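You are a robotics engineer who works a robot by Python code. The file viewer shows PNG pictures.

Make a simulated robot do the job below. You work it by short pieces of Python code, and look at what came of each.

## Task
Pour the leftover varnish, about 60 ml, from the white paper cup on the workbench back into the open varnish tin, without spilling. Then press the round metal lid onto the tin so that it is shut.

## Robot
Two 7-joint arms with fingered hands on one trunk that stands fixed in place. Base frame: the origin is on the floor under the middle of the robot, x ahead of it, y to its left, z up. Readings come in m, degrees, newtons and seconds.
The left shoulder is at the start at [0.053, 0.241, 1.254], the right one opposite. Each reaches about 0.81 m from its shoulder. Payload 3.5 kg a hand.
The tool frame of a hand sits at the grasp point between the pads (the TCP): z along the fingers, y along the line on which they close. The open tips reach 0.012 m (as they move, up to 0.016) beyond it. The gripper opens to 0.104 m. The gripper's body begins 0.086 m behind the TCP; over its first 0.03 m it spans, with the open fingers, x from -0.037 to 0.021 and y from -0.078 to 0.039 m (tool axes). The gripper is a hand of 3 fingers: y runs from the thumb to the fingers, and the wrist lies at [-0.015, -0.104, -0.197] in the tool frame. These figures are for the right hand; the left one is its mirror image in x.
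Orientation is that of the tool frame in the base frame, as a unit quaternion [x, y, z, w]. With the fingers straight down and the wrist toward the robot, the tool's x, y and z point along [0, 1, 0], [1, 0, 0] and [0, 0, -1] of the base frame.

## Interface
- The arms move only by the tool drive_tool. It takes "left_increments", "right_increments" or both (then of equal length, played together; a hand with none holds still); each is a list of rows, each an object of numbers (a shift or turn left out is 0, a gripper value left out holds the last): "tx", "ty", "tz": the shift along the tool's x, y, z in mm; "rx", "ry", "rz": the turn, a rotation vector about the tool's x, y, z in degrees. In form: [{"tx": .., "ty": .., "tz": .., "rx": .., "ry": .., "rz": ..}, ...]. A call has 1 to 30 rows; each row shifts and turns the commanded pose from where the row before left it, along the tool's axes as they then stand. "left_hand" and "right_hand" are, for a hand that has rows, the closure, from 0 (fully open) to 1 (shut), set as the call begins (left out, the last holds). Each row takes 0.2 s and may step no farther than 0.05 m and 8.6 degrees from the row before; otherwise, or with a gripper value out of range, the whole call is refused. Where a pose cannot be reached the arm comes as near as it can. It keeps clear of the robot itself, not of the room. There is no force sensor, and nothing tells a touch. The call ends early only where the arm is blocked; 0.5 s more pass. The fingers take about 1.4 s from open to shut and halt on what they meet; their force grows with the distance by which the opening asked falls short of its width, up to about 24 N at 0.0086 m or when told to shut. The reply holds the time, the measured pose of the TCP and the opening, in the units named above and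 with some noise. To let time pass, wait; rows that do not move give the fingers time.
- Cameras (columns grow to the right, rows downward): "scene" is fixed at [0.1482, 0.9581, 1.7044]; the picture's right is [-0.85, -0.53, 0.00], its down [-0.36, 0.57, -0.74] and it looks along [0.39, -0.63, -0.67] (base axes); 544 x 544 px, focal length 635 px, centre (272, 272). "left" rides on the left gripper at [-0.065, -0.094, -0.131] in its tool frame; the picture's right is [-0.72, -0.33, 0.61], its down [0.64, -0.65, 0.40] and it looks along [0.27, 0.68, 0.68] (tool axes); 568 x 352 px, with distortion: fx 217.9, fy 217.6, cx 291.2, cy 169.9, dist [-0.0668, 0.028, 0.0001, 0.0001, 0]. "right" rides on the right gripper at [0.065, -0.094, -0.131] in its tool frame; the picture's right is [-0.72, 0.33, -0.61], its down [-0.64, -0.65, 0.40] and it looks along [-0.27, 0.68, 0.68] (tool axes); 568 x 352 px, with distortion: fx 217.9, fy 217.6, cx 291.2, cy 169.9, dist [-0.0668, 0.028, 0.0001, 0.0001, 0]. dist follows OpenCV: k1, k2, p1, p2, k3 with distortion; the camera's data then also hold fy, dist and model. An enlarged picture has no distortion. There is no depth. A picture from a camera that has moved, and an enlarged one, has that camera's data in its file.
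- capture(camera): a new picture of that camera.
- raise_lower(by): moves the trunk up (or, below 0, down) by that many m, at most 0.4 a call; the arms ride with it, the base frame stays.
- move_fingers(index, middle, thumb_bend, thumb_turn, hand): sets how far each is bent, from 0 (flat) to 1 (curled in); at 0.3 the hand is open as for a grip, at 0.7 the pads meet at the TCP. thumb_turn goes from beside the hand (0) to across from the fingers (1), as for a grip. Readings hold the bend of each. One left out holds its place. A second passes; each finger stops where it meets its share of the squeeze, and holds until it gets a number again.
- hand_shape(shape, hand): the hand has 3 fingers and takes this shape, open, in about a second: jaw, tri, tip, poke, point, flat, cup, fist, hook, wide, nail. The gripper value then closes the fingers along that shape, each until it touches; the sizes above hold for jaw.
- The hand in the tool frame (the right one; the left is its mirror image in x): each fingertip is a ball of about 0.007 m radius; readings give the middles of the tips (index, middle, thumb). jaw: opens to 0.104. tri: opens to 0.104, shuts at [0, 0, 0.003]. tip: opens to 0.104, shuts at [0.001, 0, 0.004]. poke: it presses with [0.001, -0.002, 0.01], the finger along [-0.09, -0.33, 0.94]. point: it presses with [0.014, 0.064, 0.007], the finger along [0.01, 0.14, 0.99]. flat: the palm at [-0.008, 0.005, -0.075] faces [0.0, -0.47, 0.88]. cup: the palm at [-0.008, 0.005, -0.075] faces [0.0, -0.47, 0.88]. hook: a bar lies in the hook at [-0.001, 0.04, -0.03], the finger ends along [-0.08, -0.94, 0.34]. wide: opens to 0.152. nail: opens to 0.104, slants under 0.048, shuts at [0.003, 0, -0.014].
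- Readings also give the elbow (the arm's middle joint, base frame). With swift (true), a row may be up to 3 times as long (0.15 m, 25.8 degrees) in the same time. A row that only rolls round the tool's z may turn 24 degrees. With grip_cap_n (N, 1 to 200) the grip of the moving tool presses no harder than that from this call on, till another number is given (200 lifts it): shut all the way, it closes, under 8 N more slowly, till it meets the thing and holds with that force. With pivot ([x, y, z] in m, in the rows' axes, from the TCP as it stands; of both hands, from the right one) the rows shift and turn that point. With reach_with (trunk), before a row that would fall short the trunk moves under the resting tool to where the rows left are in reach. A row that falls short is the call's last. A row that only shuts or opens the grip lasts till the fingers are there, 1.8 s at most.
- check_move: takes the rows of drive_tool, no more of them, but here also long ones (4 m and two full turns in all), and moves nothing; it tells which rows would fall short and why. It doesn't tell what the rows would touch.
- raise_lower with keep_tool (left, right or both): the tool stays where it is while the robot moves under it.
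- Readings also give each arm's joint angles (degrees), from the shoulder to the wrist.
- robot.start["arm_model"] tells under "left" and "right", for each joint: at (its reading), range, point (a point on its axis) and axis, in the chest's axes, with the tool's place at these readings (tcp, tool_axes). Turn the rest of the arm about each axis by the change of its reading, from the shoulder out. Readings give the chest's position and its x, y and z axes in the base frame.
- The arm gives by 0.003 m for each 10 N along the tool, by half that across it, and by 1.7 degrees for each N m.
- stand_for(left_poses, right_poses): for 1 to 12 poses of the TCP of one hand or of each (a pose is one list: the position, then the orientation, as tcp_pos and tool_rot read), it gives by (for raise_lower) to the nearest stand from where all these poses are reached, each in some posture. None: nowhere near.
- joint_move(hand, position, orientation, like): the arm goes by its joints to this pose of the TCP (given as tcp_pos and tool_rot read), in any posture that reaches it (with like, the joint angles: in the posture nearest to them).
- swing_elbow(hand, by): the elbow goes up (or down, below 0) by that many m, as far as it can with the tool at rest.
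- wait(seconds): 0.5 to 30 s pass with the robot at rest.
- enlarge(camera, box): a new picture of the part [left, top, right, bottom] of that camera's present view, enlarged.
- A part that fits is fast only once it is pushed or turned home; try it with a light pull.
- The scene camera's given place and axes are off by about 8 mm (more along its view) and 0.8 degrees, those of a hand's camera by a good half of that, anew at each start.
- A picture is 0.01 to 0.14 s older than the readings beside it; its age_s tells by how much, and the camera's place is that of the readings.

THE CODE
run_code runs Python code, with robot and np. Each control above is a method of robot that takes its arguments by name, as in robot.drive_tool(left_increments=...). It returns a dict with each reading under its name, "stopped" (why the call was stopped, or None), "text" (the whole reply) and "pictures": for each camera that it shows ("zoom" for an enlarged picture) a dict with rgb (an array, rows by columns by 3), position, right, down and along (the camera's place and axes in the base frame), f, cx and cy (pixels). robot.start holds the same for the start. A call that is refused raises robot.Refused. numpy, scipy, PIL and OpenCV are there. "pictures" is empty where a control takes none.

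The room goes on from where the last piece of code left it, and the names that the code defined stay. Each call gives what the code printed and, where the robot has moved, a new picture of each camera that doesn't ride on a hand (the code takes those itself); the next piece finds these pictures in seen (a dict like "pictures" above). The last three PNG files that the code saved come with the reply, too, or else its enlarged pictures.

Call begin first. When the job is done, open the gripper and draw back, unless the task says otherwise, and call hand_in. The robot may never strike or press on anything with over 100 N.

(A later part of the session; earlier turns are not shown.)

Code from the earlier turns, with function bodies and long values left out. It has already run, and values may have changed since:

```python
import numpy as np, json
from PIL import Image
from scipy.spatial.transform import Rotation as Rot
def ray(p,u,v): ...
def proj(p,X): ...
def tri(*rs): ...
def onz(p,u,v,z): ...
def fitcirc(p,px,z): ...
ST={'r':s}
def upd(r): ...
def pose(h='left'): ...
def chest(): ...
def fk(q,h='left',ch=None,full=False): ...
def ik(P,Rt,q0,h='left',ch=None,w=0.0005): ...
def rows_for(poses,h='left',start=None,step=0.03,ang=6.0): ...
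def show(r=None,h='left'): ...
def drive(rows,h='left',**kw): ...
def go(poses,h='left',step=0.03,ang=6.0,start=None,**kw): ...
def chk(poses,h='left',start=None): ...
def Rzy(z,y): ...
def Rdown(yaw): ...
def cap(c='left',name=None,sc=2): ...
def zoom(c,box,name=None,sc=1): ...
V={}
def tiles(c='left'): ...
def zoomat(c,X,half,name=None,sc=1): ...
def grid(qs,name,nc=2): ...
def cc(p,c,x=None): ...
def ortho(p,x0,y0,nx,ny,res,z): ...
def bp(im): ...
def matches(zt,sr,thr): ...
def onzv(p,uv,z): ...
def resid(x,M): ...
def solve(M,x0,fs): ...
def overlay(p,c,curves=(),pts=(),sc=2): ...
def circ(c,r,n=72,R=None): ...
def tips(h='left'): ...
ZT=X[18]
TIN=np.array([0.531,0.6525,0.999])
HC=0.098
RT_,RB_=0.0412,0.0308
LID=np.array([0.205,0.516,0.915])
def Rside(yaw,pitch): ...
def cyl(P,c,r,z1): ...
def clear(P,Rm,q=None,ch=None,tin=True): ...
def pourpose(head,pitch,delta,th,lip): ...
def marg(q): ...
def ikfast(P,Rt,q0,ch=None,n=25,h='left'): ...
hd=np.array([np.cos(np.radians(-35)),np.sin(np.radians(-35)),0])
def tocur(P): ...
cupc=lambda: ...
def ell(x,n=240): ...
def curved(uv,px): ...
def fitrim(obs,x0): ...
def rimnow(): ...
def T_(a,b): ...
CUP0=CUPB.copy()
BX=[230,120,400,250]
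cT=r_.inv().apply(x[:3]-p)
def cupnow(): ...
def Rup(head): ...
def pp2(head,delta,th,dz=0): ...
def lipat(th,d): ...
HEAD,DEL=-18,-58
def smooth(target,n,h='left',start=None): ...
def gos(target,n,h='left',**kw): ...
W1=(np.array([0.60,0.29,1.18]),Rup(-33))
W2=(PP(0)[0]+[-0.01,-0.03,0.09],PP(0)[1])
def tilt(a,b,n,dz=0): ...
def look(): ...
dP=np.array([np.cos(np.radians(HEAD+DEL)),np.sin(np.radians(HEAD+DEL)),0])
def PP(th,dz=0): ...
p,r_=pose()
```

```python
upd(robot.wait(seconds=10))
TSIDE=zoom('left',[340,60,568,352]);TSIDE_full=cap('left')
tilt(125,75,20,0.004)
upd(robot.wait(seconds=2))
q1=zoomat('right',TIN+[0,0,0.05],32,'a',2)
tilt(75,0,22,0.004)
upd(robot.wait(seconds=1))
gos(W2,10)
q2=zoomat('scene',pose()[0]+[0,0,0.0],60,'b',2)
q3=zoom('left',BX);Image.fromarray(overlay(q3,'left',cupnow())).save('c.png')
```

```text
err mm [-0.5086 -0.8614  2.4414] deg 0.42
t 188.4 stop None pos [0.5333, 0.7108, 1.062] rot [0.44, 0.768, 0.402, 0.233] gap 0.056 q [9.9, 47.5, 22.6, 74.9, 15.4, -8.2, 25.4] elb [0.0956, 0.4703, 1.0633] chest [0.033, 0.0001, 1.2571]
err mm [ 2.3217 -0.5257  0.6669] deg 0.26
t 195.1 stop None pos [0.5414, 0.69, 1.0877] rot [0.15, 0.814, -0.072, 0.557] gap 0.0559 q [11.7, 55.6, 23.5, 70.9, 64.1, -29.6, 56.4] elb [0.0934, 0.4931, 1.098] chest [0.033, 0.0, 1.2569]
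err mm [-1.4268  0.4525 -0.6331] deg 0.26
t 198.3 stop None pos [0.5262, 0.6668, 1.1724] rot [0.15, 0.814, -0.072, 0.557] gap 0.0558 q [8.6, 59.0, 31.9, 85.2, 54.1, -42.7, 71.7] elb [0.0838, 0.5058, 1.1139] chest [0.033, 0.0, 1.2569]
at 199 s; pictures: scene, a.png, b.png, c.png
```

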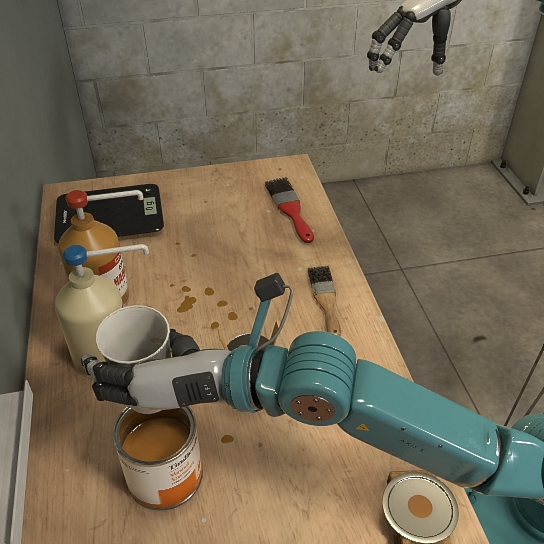

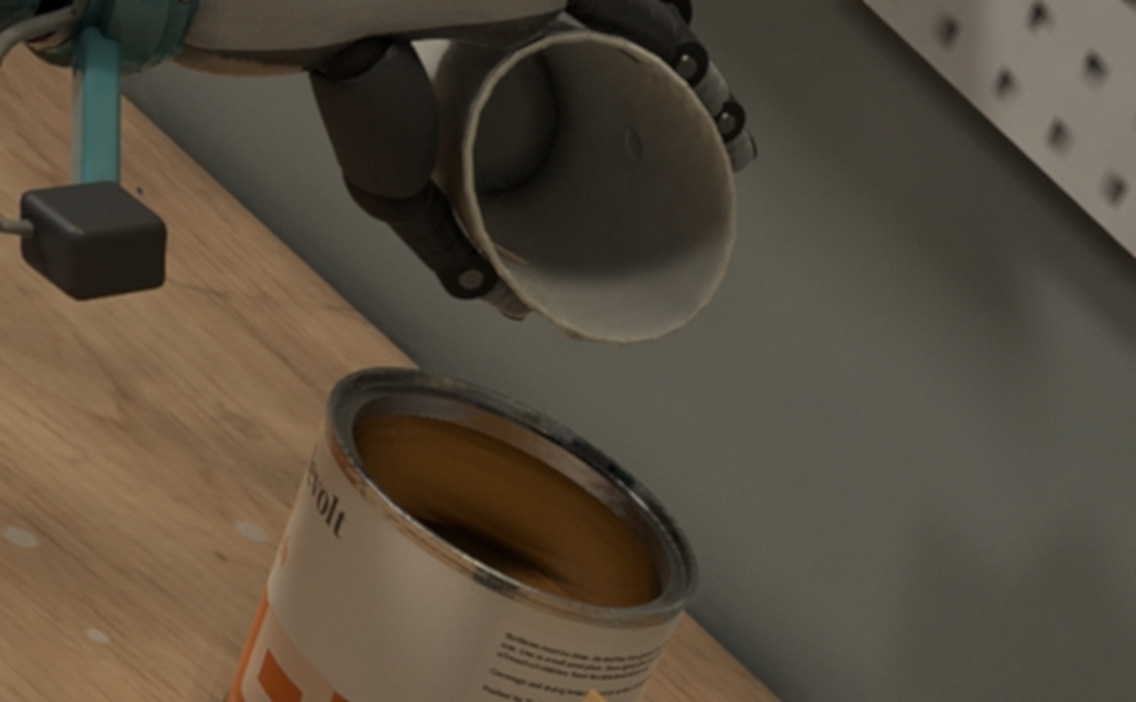

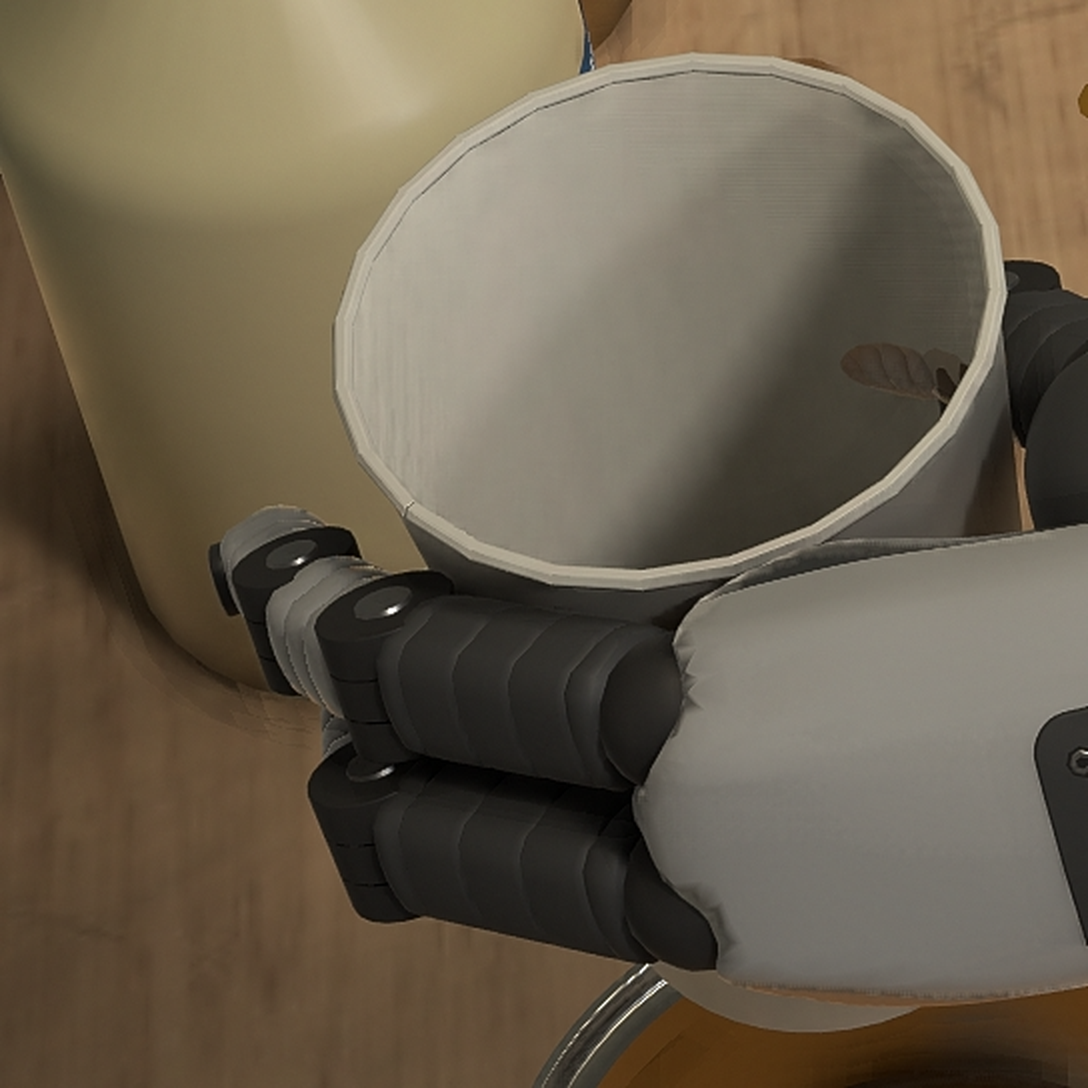

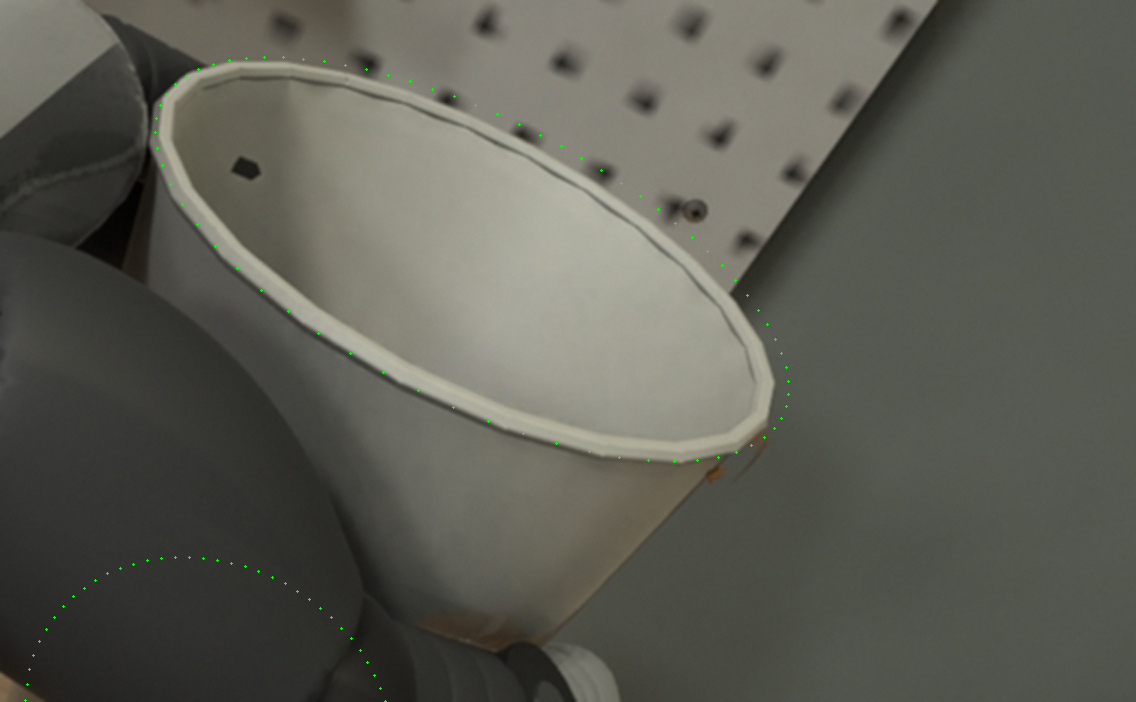

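```python
gos(W1,20)
Rp=Rup(-35);Pp=CUP0+[0,0,HC]-Rp.apply(cT);print(Pp)
gos((Pp+[0,0,0.06],Rp),14)
gos((Pp+[0,0,0.006],Rp),10)
upd(robot.wait(seconds=0.5));p,r_=pose();print(clear(p,r_.as_matrix(),ST['r']['left_joint angles']))
qS=zoomat('scene',CUP0+[0,0,0.05],55)
Image.fromarray(overlay(qS,'scene',[circ(CUP0,RB_),circ(CUP0+[0,0,HC],RT_)])).save('b.png')
qR=zoomat('right',CUP0+[0,0,0.04],40,'c',2)
qL=zoom('left',[170,110,400,300])
Image.fromarray(overlay(qL,'left',[circ(CUP0,RB_),circ(CUP0+[0,0,HC],RT_)])).save('a.png')
```

```text
err mm [-1.1 -1.7  1.5] deg 0.3
t 204.8 stop None pos [0.5989, 0.2883, 1.1815] rot [0.255, 0.785, -0.146, 0.546] gap 0.0551 q [33.8, 33.8, -8.7, 121.0, 11.8, -70.9, 102.8] elb [0.1997, 0.405, 1.0445] chest [0.033, 0.0, 1.2569]
[0.7204 0.2006 0.9347]
err mm [-0.2093  1.334  -0.6197] deg 0.49
t 207.9 stop None pos [0.7202, 0.2019, 0.9941] rot [0.272, 0.779, -0.156, 0.543] gap 0.0551 q [37.0, 11.1, -18.9, 74.2, -14.9, -32.2, 109.4] elb [0.2324, 0.2908, 1.0177] chest [0.033, 0.0, 1.2571]
err mm [-1.2093 -0.866   1.7803] deg 0.28
t 210.2 stop None pos [0.7192, 0.1997, 0.9425] rot [0.268, 0.783, -0.156, 0.54] gap 0.0551 q [35.5, 7.4, -15.9, 65.0, -23.5, -23.4, 113.8] elb [0.2264, 0.2706, 1.0091] chest [0.0332, -0.0001, 1.2565]
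{'table': 0.04604791848060102, 'wall': 0.30898911577489485, 'pot': 0.13088896076916795, 'resin': 0.20112636754723837, 'spout': 0.1655037616971487, 'hard': 0.11833794082362882, 'shelf': 0.5278758996193351, 'lid': 0.14603125346384832, 'tin': 0.3124751237050961}
at 212 s; pictures: scene, b.png, c.png, a.png
```

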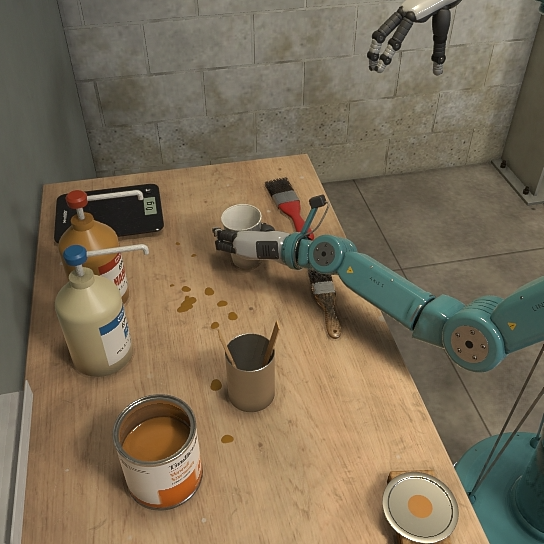

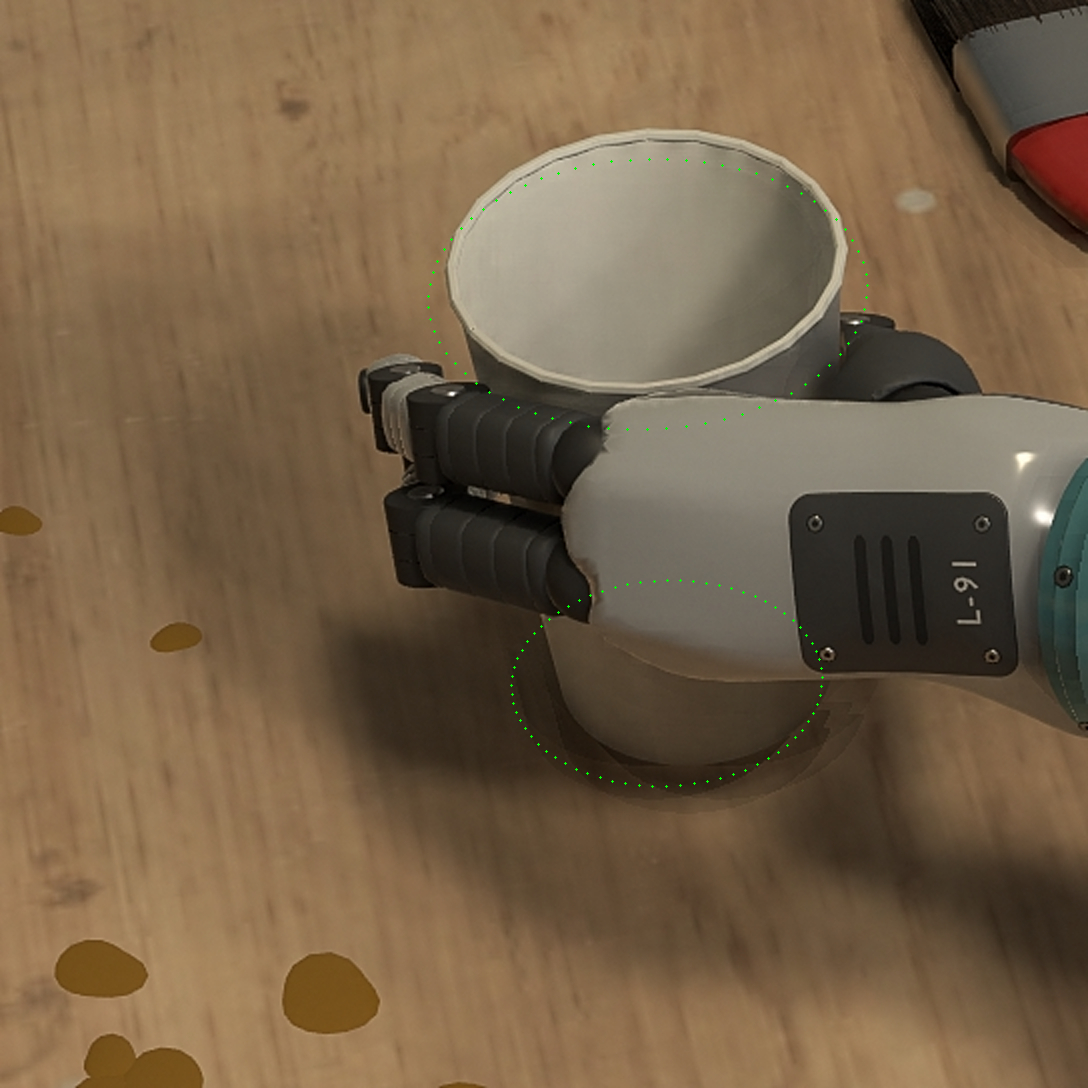

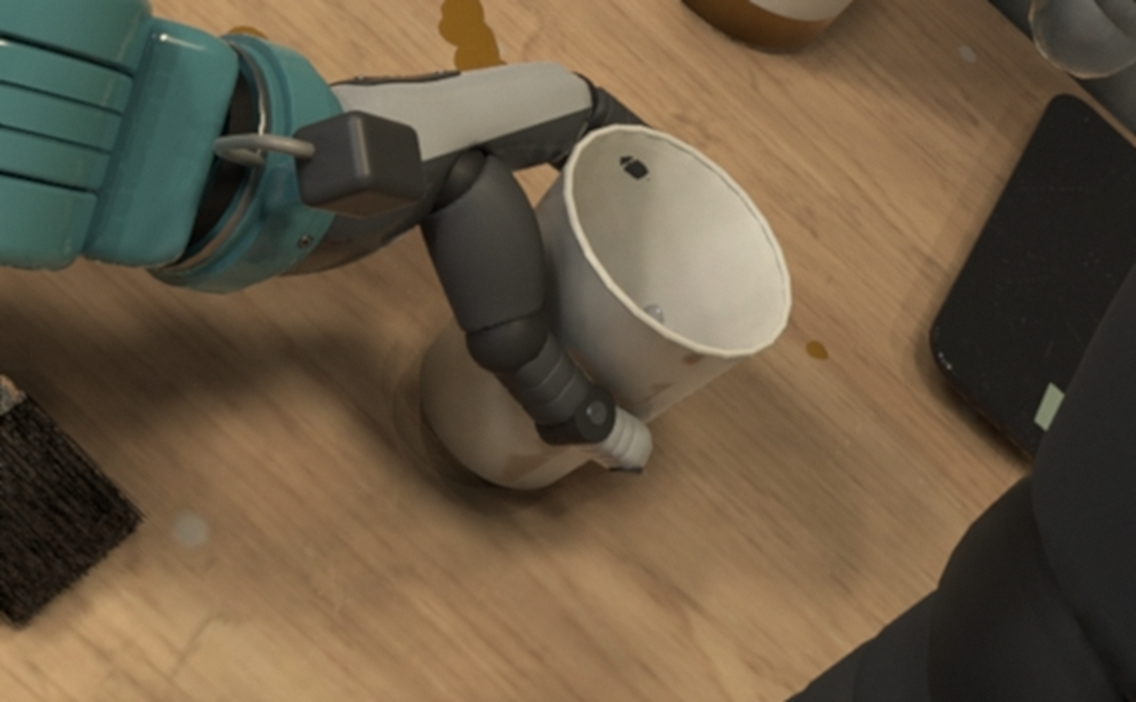

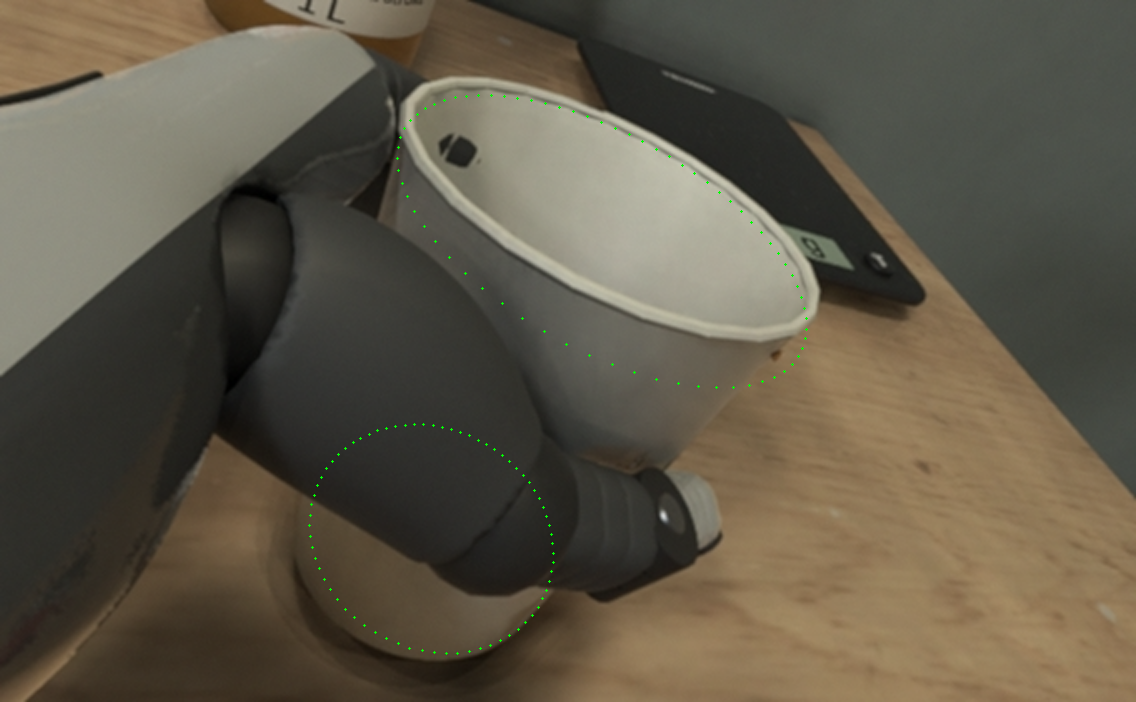

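```python
p,r_=pose()
go([(p-[0,0,0.0085],r_)],step=0.0017)
for v in (0.40,0.30,0.15,0.0):
    r=upd(robot.drive_tool(left_increments=[{'tx':0}]*3,left_hand=v));print(v,r['left_finger_gap'],r['left_fingertips'])
upd(robot.wait(seconds=0.5));show()
qS=zoomat('scene',CUP0+[0,0,0.05],55)
Image.fromarray(overlay(qS,'scene',[circ(CUP0,RB_),circ(CUP0+[0,0,HC],RT_)])).save('b.png')
qR=zoomat('right',CUP0+[0,0,0.04],40,'c',2)
```

```text
err mm [-0.4 -0.9 -2.4] deg 0.19
t 213.7 stop None pos [0.7188, 0.1987, 0.9318] rot [0.268, 0.783, -0.157, 0.539] gap 0.0528 q [35.3, 6.5, -14.7, 63.2, -25.4, -21.5, 114.3] elb [0.2287, 0.2679, 1.0091] chest [0.0332, 0.0, 1.2565]
0.4 0.0623 [[-0.0069, 0.0417, 0.0034], [0.0116, 0.0372, 0.0044], [0.0, -0.0391, 0.0035]]
0.3 0.0723 [[-0.0065, 0.0434, 0.0043], [0.0111, 0.0435, 0.0043], [-0.0003, -0.0446, 0.0032]]
0.15 0.0866 [[-0.0061, 0.051, 0.0036], [0.011, 0.0506, 0.0035], [-0.0009, -0.0515, 0.0027]]
0.0 0.0967 [[-0.0061, 0.0592, 0.0032], [0.0114, 0.0592, 0.004], [0.0004, -0.06, 0.0018]]
t 219.8 stop None pos [0.7189, 0.1985, 0.9322] rot [0.269, 0.782, -0.155, 0.54] gap 0.0967 q [35.3, 6.5, -14.8, 63.2, -25.3, -21.5, 114.3] elb [0.2287, 0.2679, 1.0091] chest [0.0331, 0.0, 1.2565]
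at 221 s; pictures: scene, b.png, c.png
```

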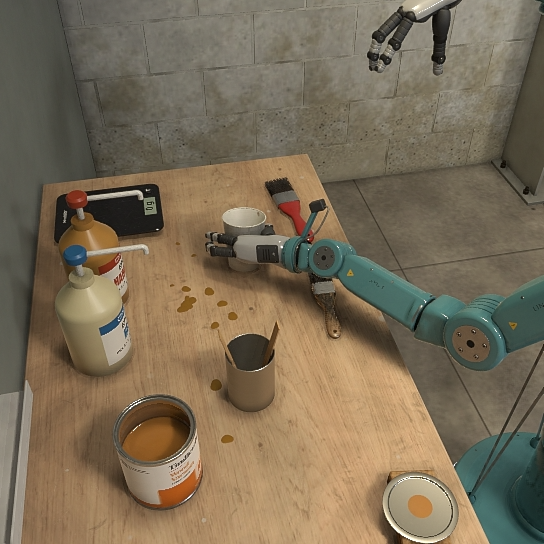

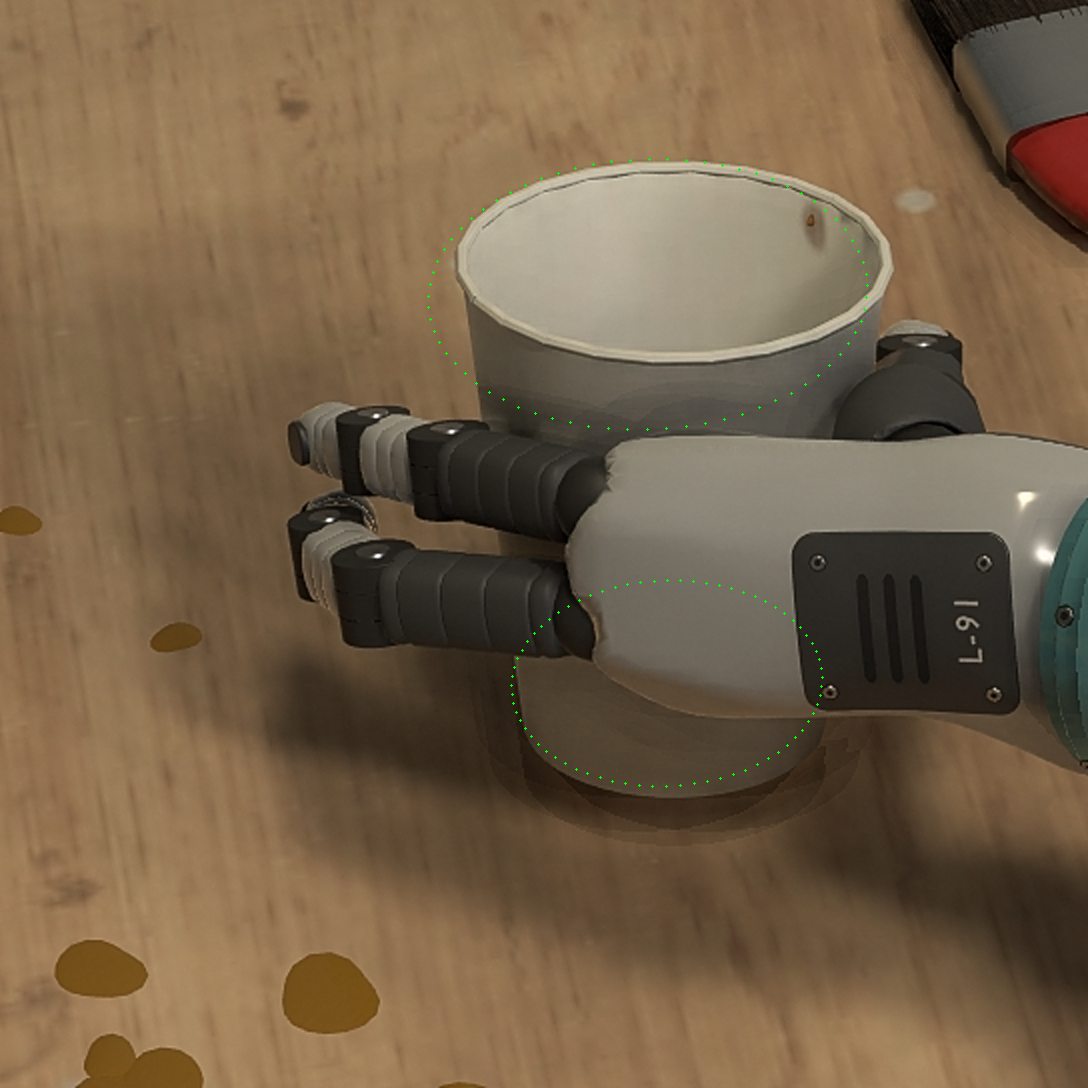

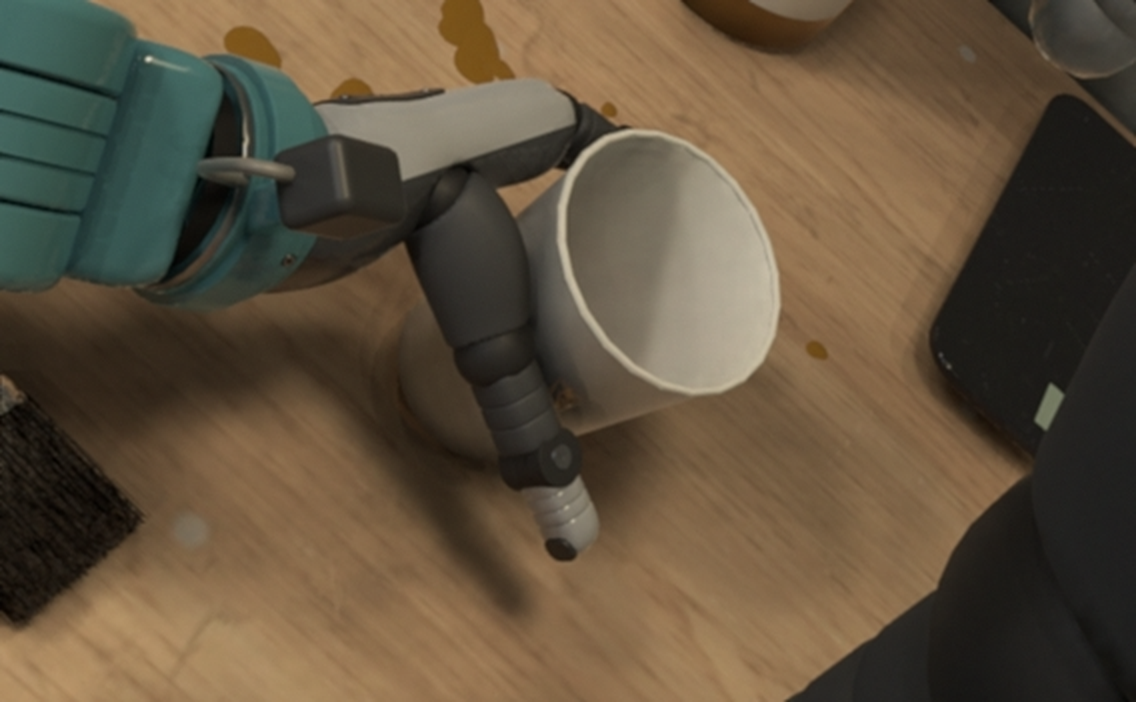

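```python
qL=zoom('left',[170,110,400,300],'a',2)
pS=np.array([(455,262),(470,222),(515,192),(590,170),(670,161),(750,168),(825,190),(875,222),(893,265),(872,302),(820,335),(745,357),(665,363),(580,352),(510,326),(468,295)])/2
pR=np.array([(556,220),(565,170),(595,138),(640,129),(690,145),(735,183),(768,237),(780,300),(768,350),(735,385),(690,394),(640,378),(595,335),(567,280)])/2
x,e=fitrim([(cc(qS,'scene'),pS,1),(cc(qR,'right'),pR,0.3)],np.r_[0.70,0.20,0.98,0.2,0,0.041,0.041,0])
print(x,e,np.degrees(x[3:5]));Rc=Rot.from_rotvec([x[3],x[4],0]);B_=circ(x[:3]-Rc.apply([0,0,HC]),RB_,R=Rc);print(B_.mean(0),B_[:,2].min(),Rc.apply([0,0,1]))
Image.fromarray(overlay(qL,'left',[ell(x,72),B_])).save('a.png')
Image.fromarray(overlay(qS,'scene',[ell(x,72),B_])).save('b.png')
```

```text
[0.6997 0.2103 0.9885 0.1734 0.0811 0.0409 0.0413 0.6995] 0.3171537612610028 [9.9365 4.6444]
[0.6918 0.2272 0.8923] 0.8863988298818832 [ 0.0806 -0.1724  0.9817]
at 223 s; pictures: a.png, b.png
```

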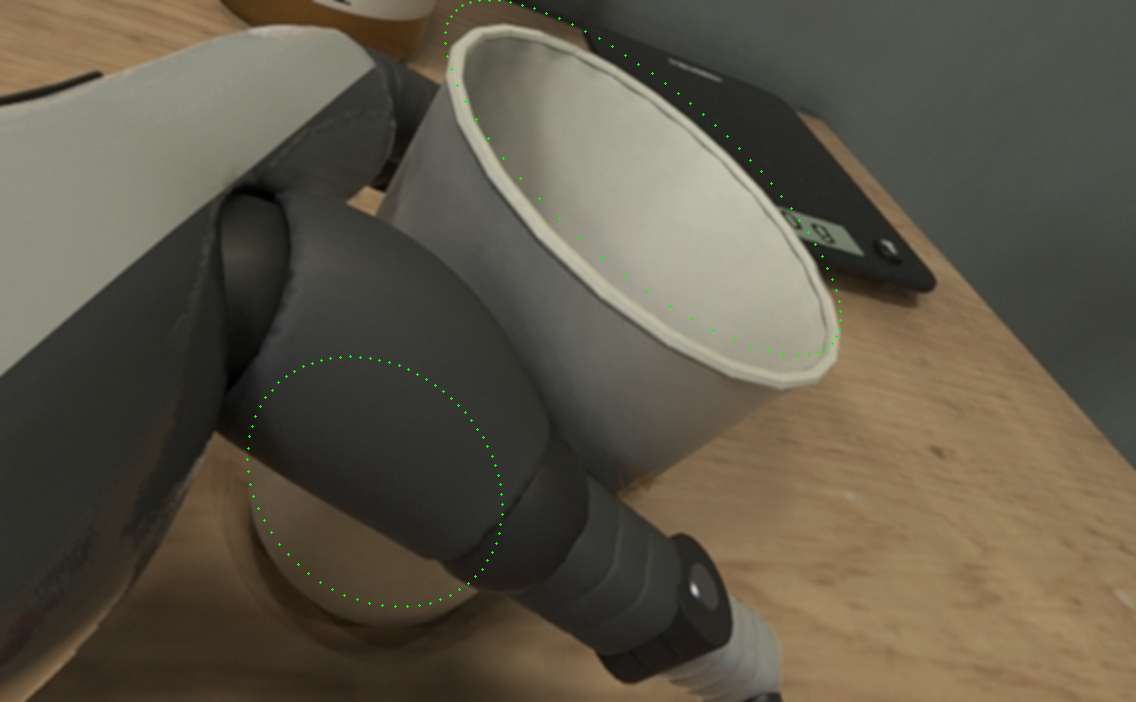

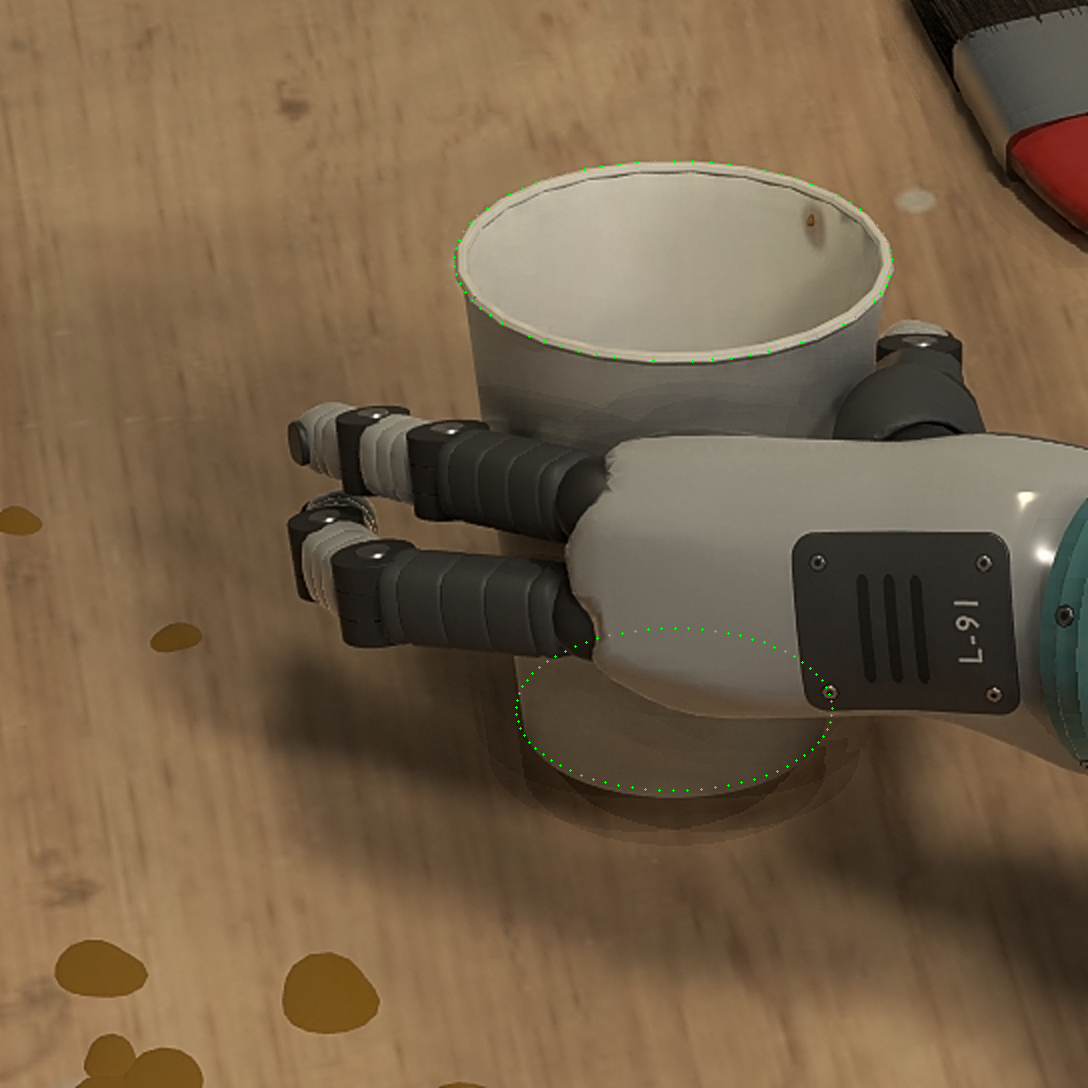

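```python
p,r_=pose()
go([(p+np.array([-0.75,0.66,0])*0.018,r_)],step=0.0015)
upd(robot.wait(seconds=0.5))
qS=zoomat('scene',CUP0+[0,0,0.05],55)
Image.fromarray(overlay(qS,'scene',[circ(CUP0,RB_),circ(CUP0+[0,0,HC],RT_)])).save('b.png')
qR=zoomat('right',CUP0+[0,0,0.04],40,'c',2)
```

```text
err mm [-0.4   2.62 -0.5 ] deg 0.15
t 227.7 stop None pos [0.705, 0.213, 0.9317] rot [0.268, 0.783, -0.155, 0.54] gap 0.0967 q [32.2, 9.3, -15.5, 68.5, -22.1, -23.1, 113.2] elb [0.213, 0.2826, 0.9987] chest [0.0331, 0.0, 1.2565]
at 229 s; pictures: scene, b.png, c.png
```

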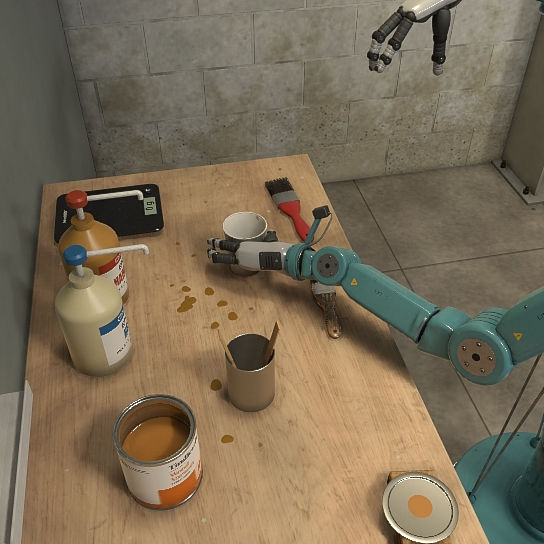

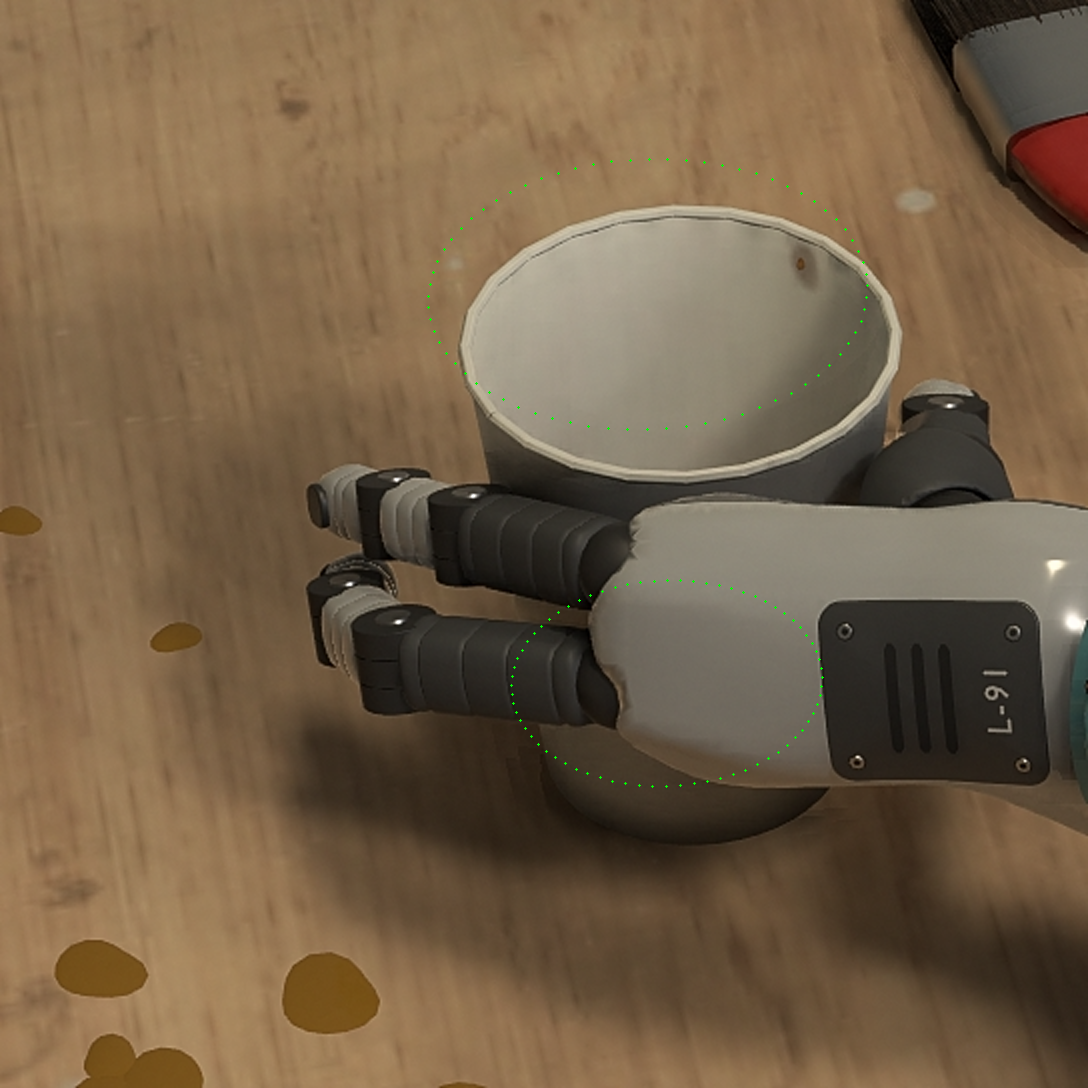

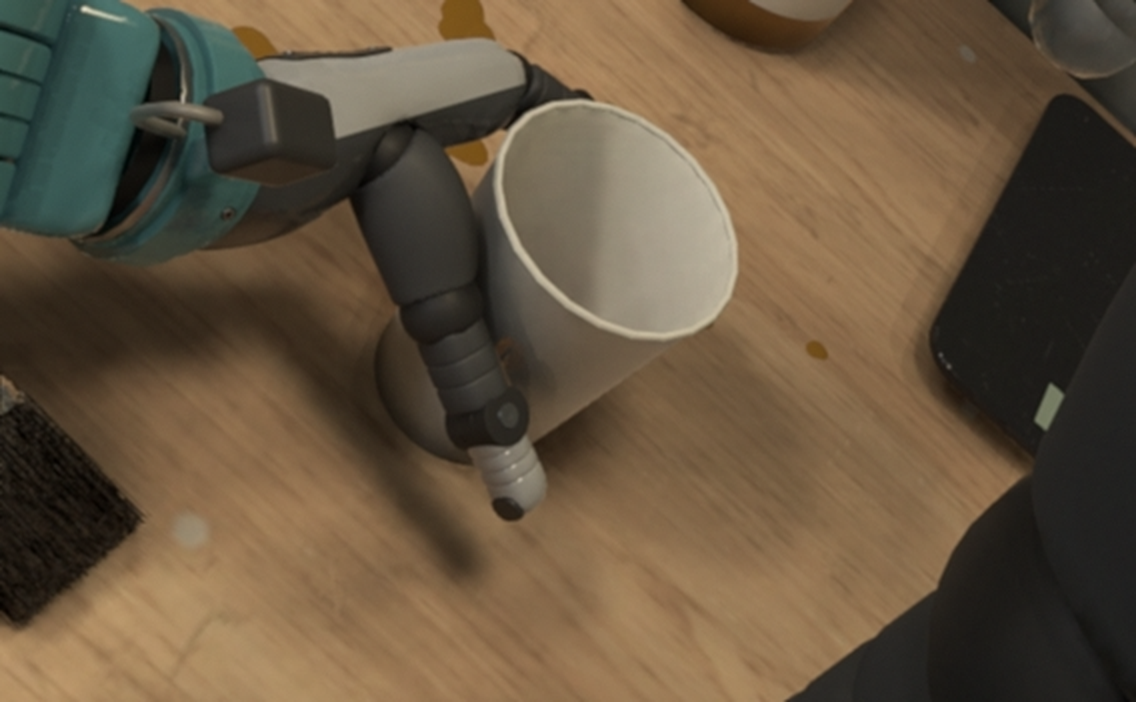

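```python
q0=qS
p,r_=pose()
go([(p-hd*0.012,r_)],step=0.002)
upd(robot.wait(seconds=0.5))
qS=zoomat('scene',CUP0+[0,0,0.05],55)
grid([q0,qS],'b')
pS=np.array([(460,350),(478,290),(520,250),(600,217),(690,205),(780,217),(855,258),(902,330),(888,388),(835,440),(765,470),(690,482),(610,474),(530,447),(475,400)])/2
print(fitcirc(cc(q0,'scene'),pS,ZT+HC))
```

```text
err mm [-0.4702 -0.4829  0.    ] deg 0.11
t 232.8 stop None pos [0.695, 0.2193, 0.932] rot [0.269, 0.782, -0.156, 0.54] gap 0.0967 q [30.1, 10.9, -15.6, 71.8, -20.5, -23.9, 112.7] elb [0.2053, 0.2898, 0.9986] chest [0.0331, 0.0, 1.2565]
(array([0.6904, 0.2218, 0.0413]), np.float64(0.0007593629567645144))
at 233 s; pictures: scene, b.png
```

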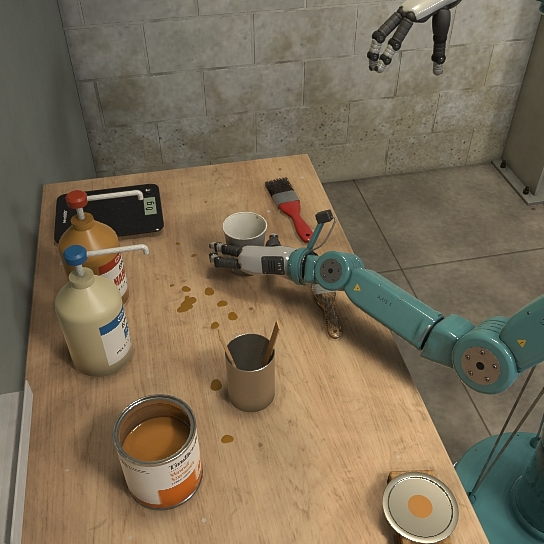

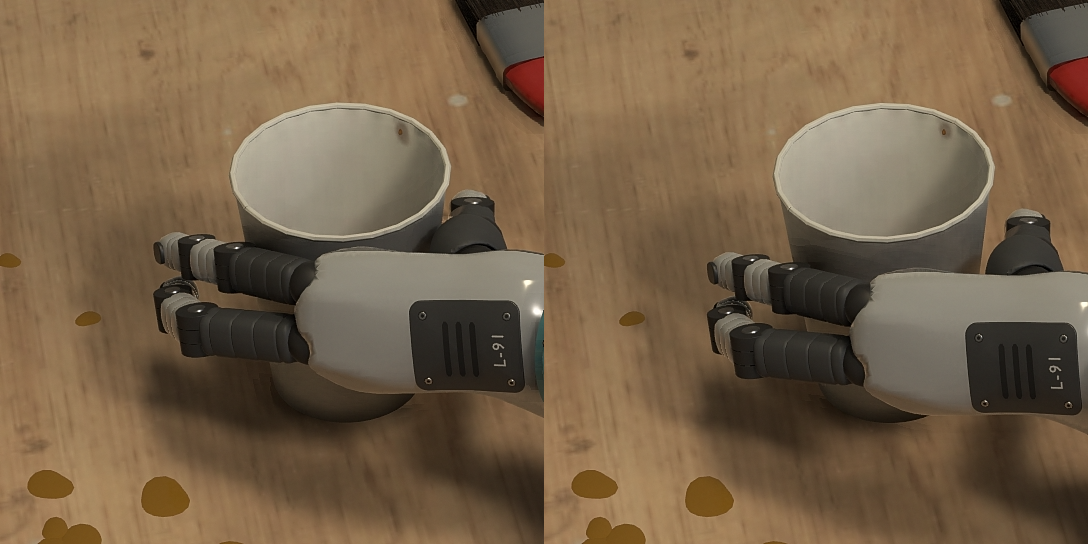

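```python
p,r_=pose()
go([(p-hd*0.04,r_),(p-hd*0.085+[0,0,0.02],r_)],step=0.008)
gos((np.array([0.58,0.29,1.16]),Rside(-35,25)),12)
B_=cc(V['blid'],'left')
cs=np.array([onz(B_,u/2,v/2,0.907) for u,v in [(598,95),(925,355),(462,641),(218,358)]]);print(cs,cs.mean(0))
for i in range(4):
    d=cs[(i+1)%4]-cs[i];print(np.linalg.norm(d),np.degrees(np.arctan2(d[1],d[0])))
qR=zoomat('right',LID,28);Image.fromarray(overlay(qR,'right',[circ(LID,0.0493)])).save('a.png')
q=zoomat('scene',TIN-[0,0,0.04],70,'b',2);TINS=q
q=zoomat('right',[0.69,0.222,0.93],40,'c',2)
```

```text
err mm [-0.4721 -2.054   0.4   ] deg 0.16
t 238.1 stop None pos [0.6249, 0.266, 0.9523] rot [0.268, 0.783, -0.156, 0.539] gap 0.0967 q [17.1, 23.3, -14.7, 94.1, -11.5, -31.1, 112.5] elb [0.1383, 0.3518, 0.9874] chest [0.033, 0.0, 1.2567]
err mm [ 0.3  1.1 -0.7] deg 0.19
t 241.0 stop None pos [0.5803, 0.2911, 1.1593] rot [0.253, 0.804, -0.163, 0.513] gap 0.0967 q [31.9, 40.6, -10.9, 123.7, 16.8, -72.9, 107.8] elb [0.1825, 0.4357, 1.0574] chest [0.0331, 0.0001, 1.2566]
[[0.2616 0.4896 0.907 ]
 [0.2115 0.4541 0.907 ]
 [0.1487 0.5419 0.907 ]
 [0.1989 0.5789 0.907 ]] [0.2052 0.5161 0.907 ]
0.06140059365117759 -144.7108752052033
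0.10798826093385964 125.55494615588414
0.06237326123643401 36.36811201108032
0.1091626067920986 -54.95263077977854
at 242 s; pictures: scene, a.png, b.png, c.png
```

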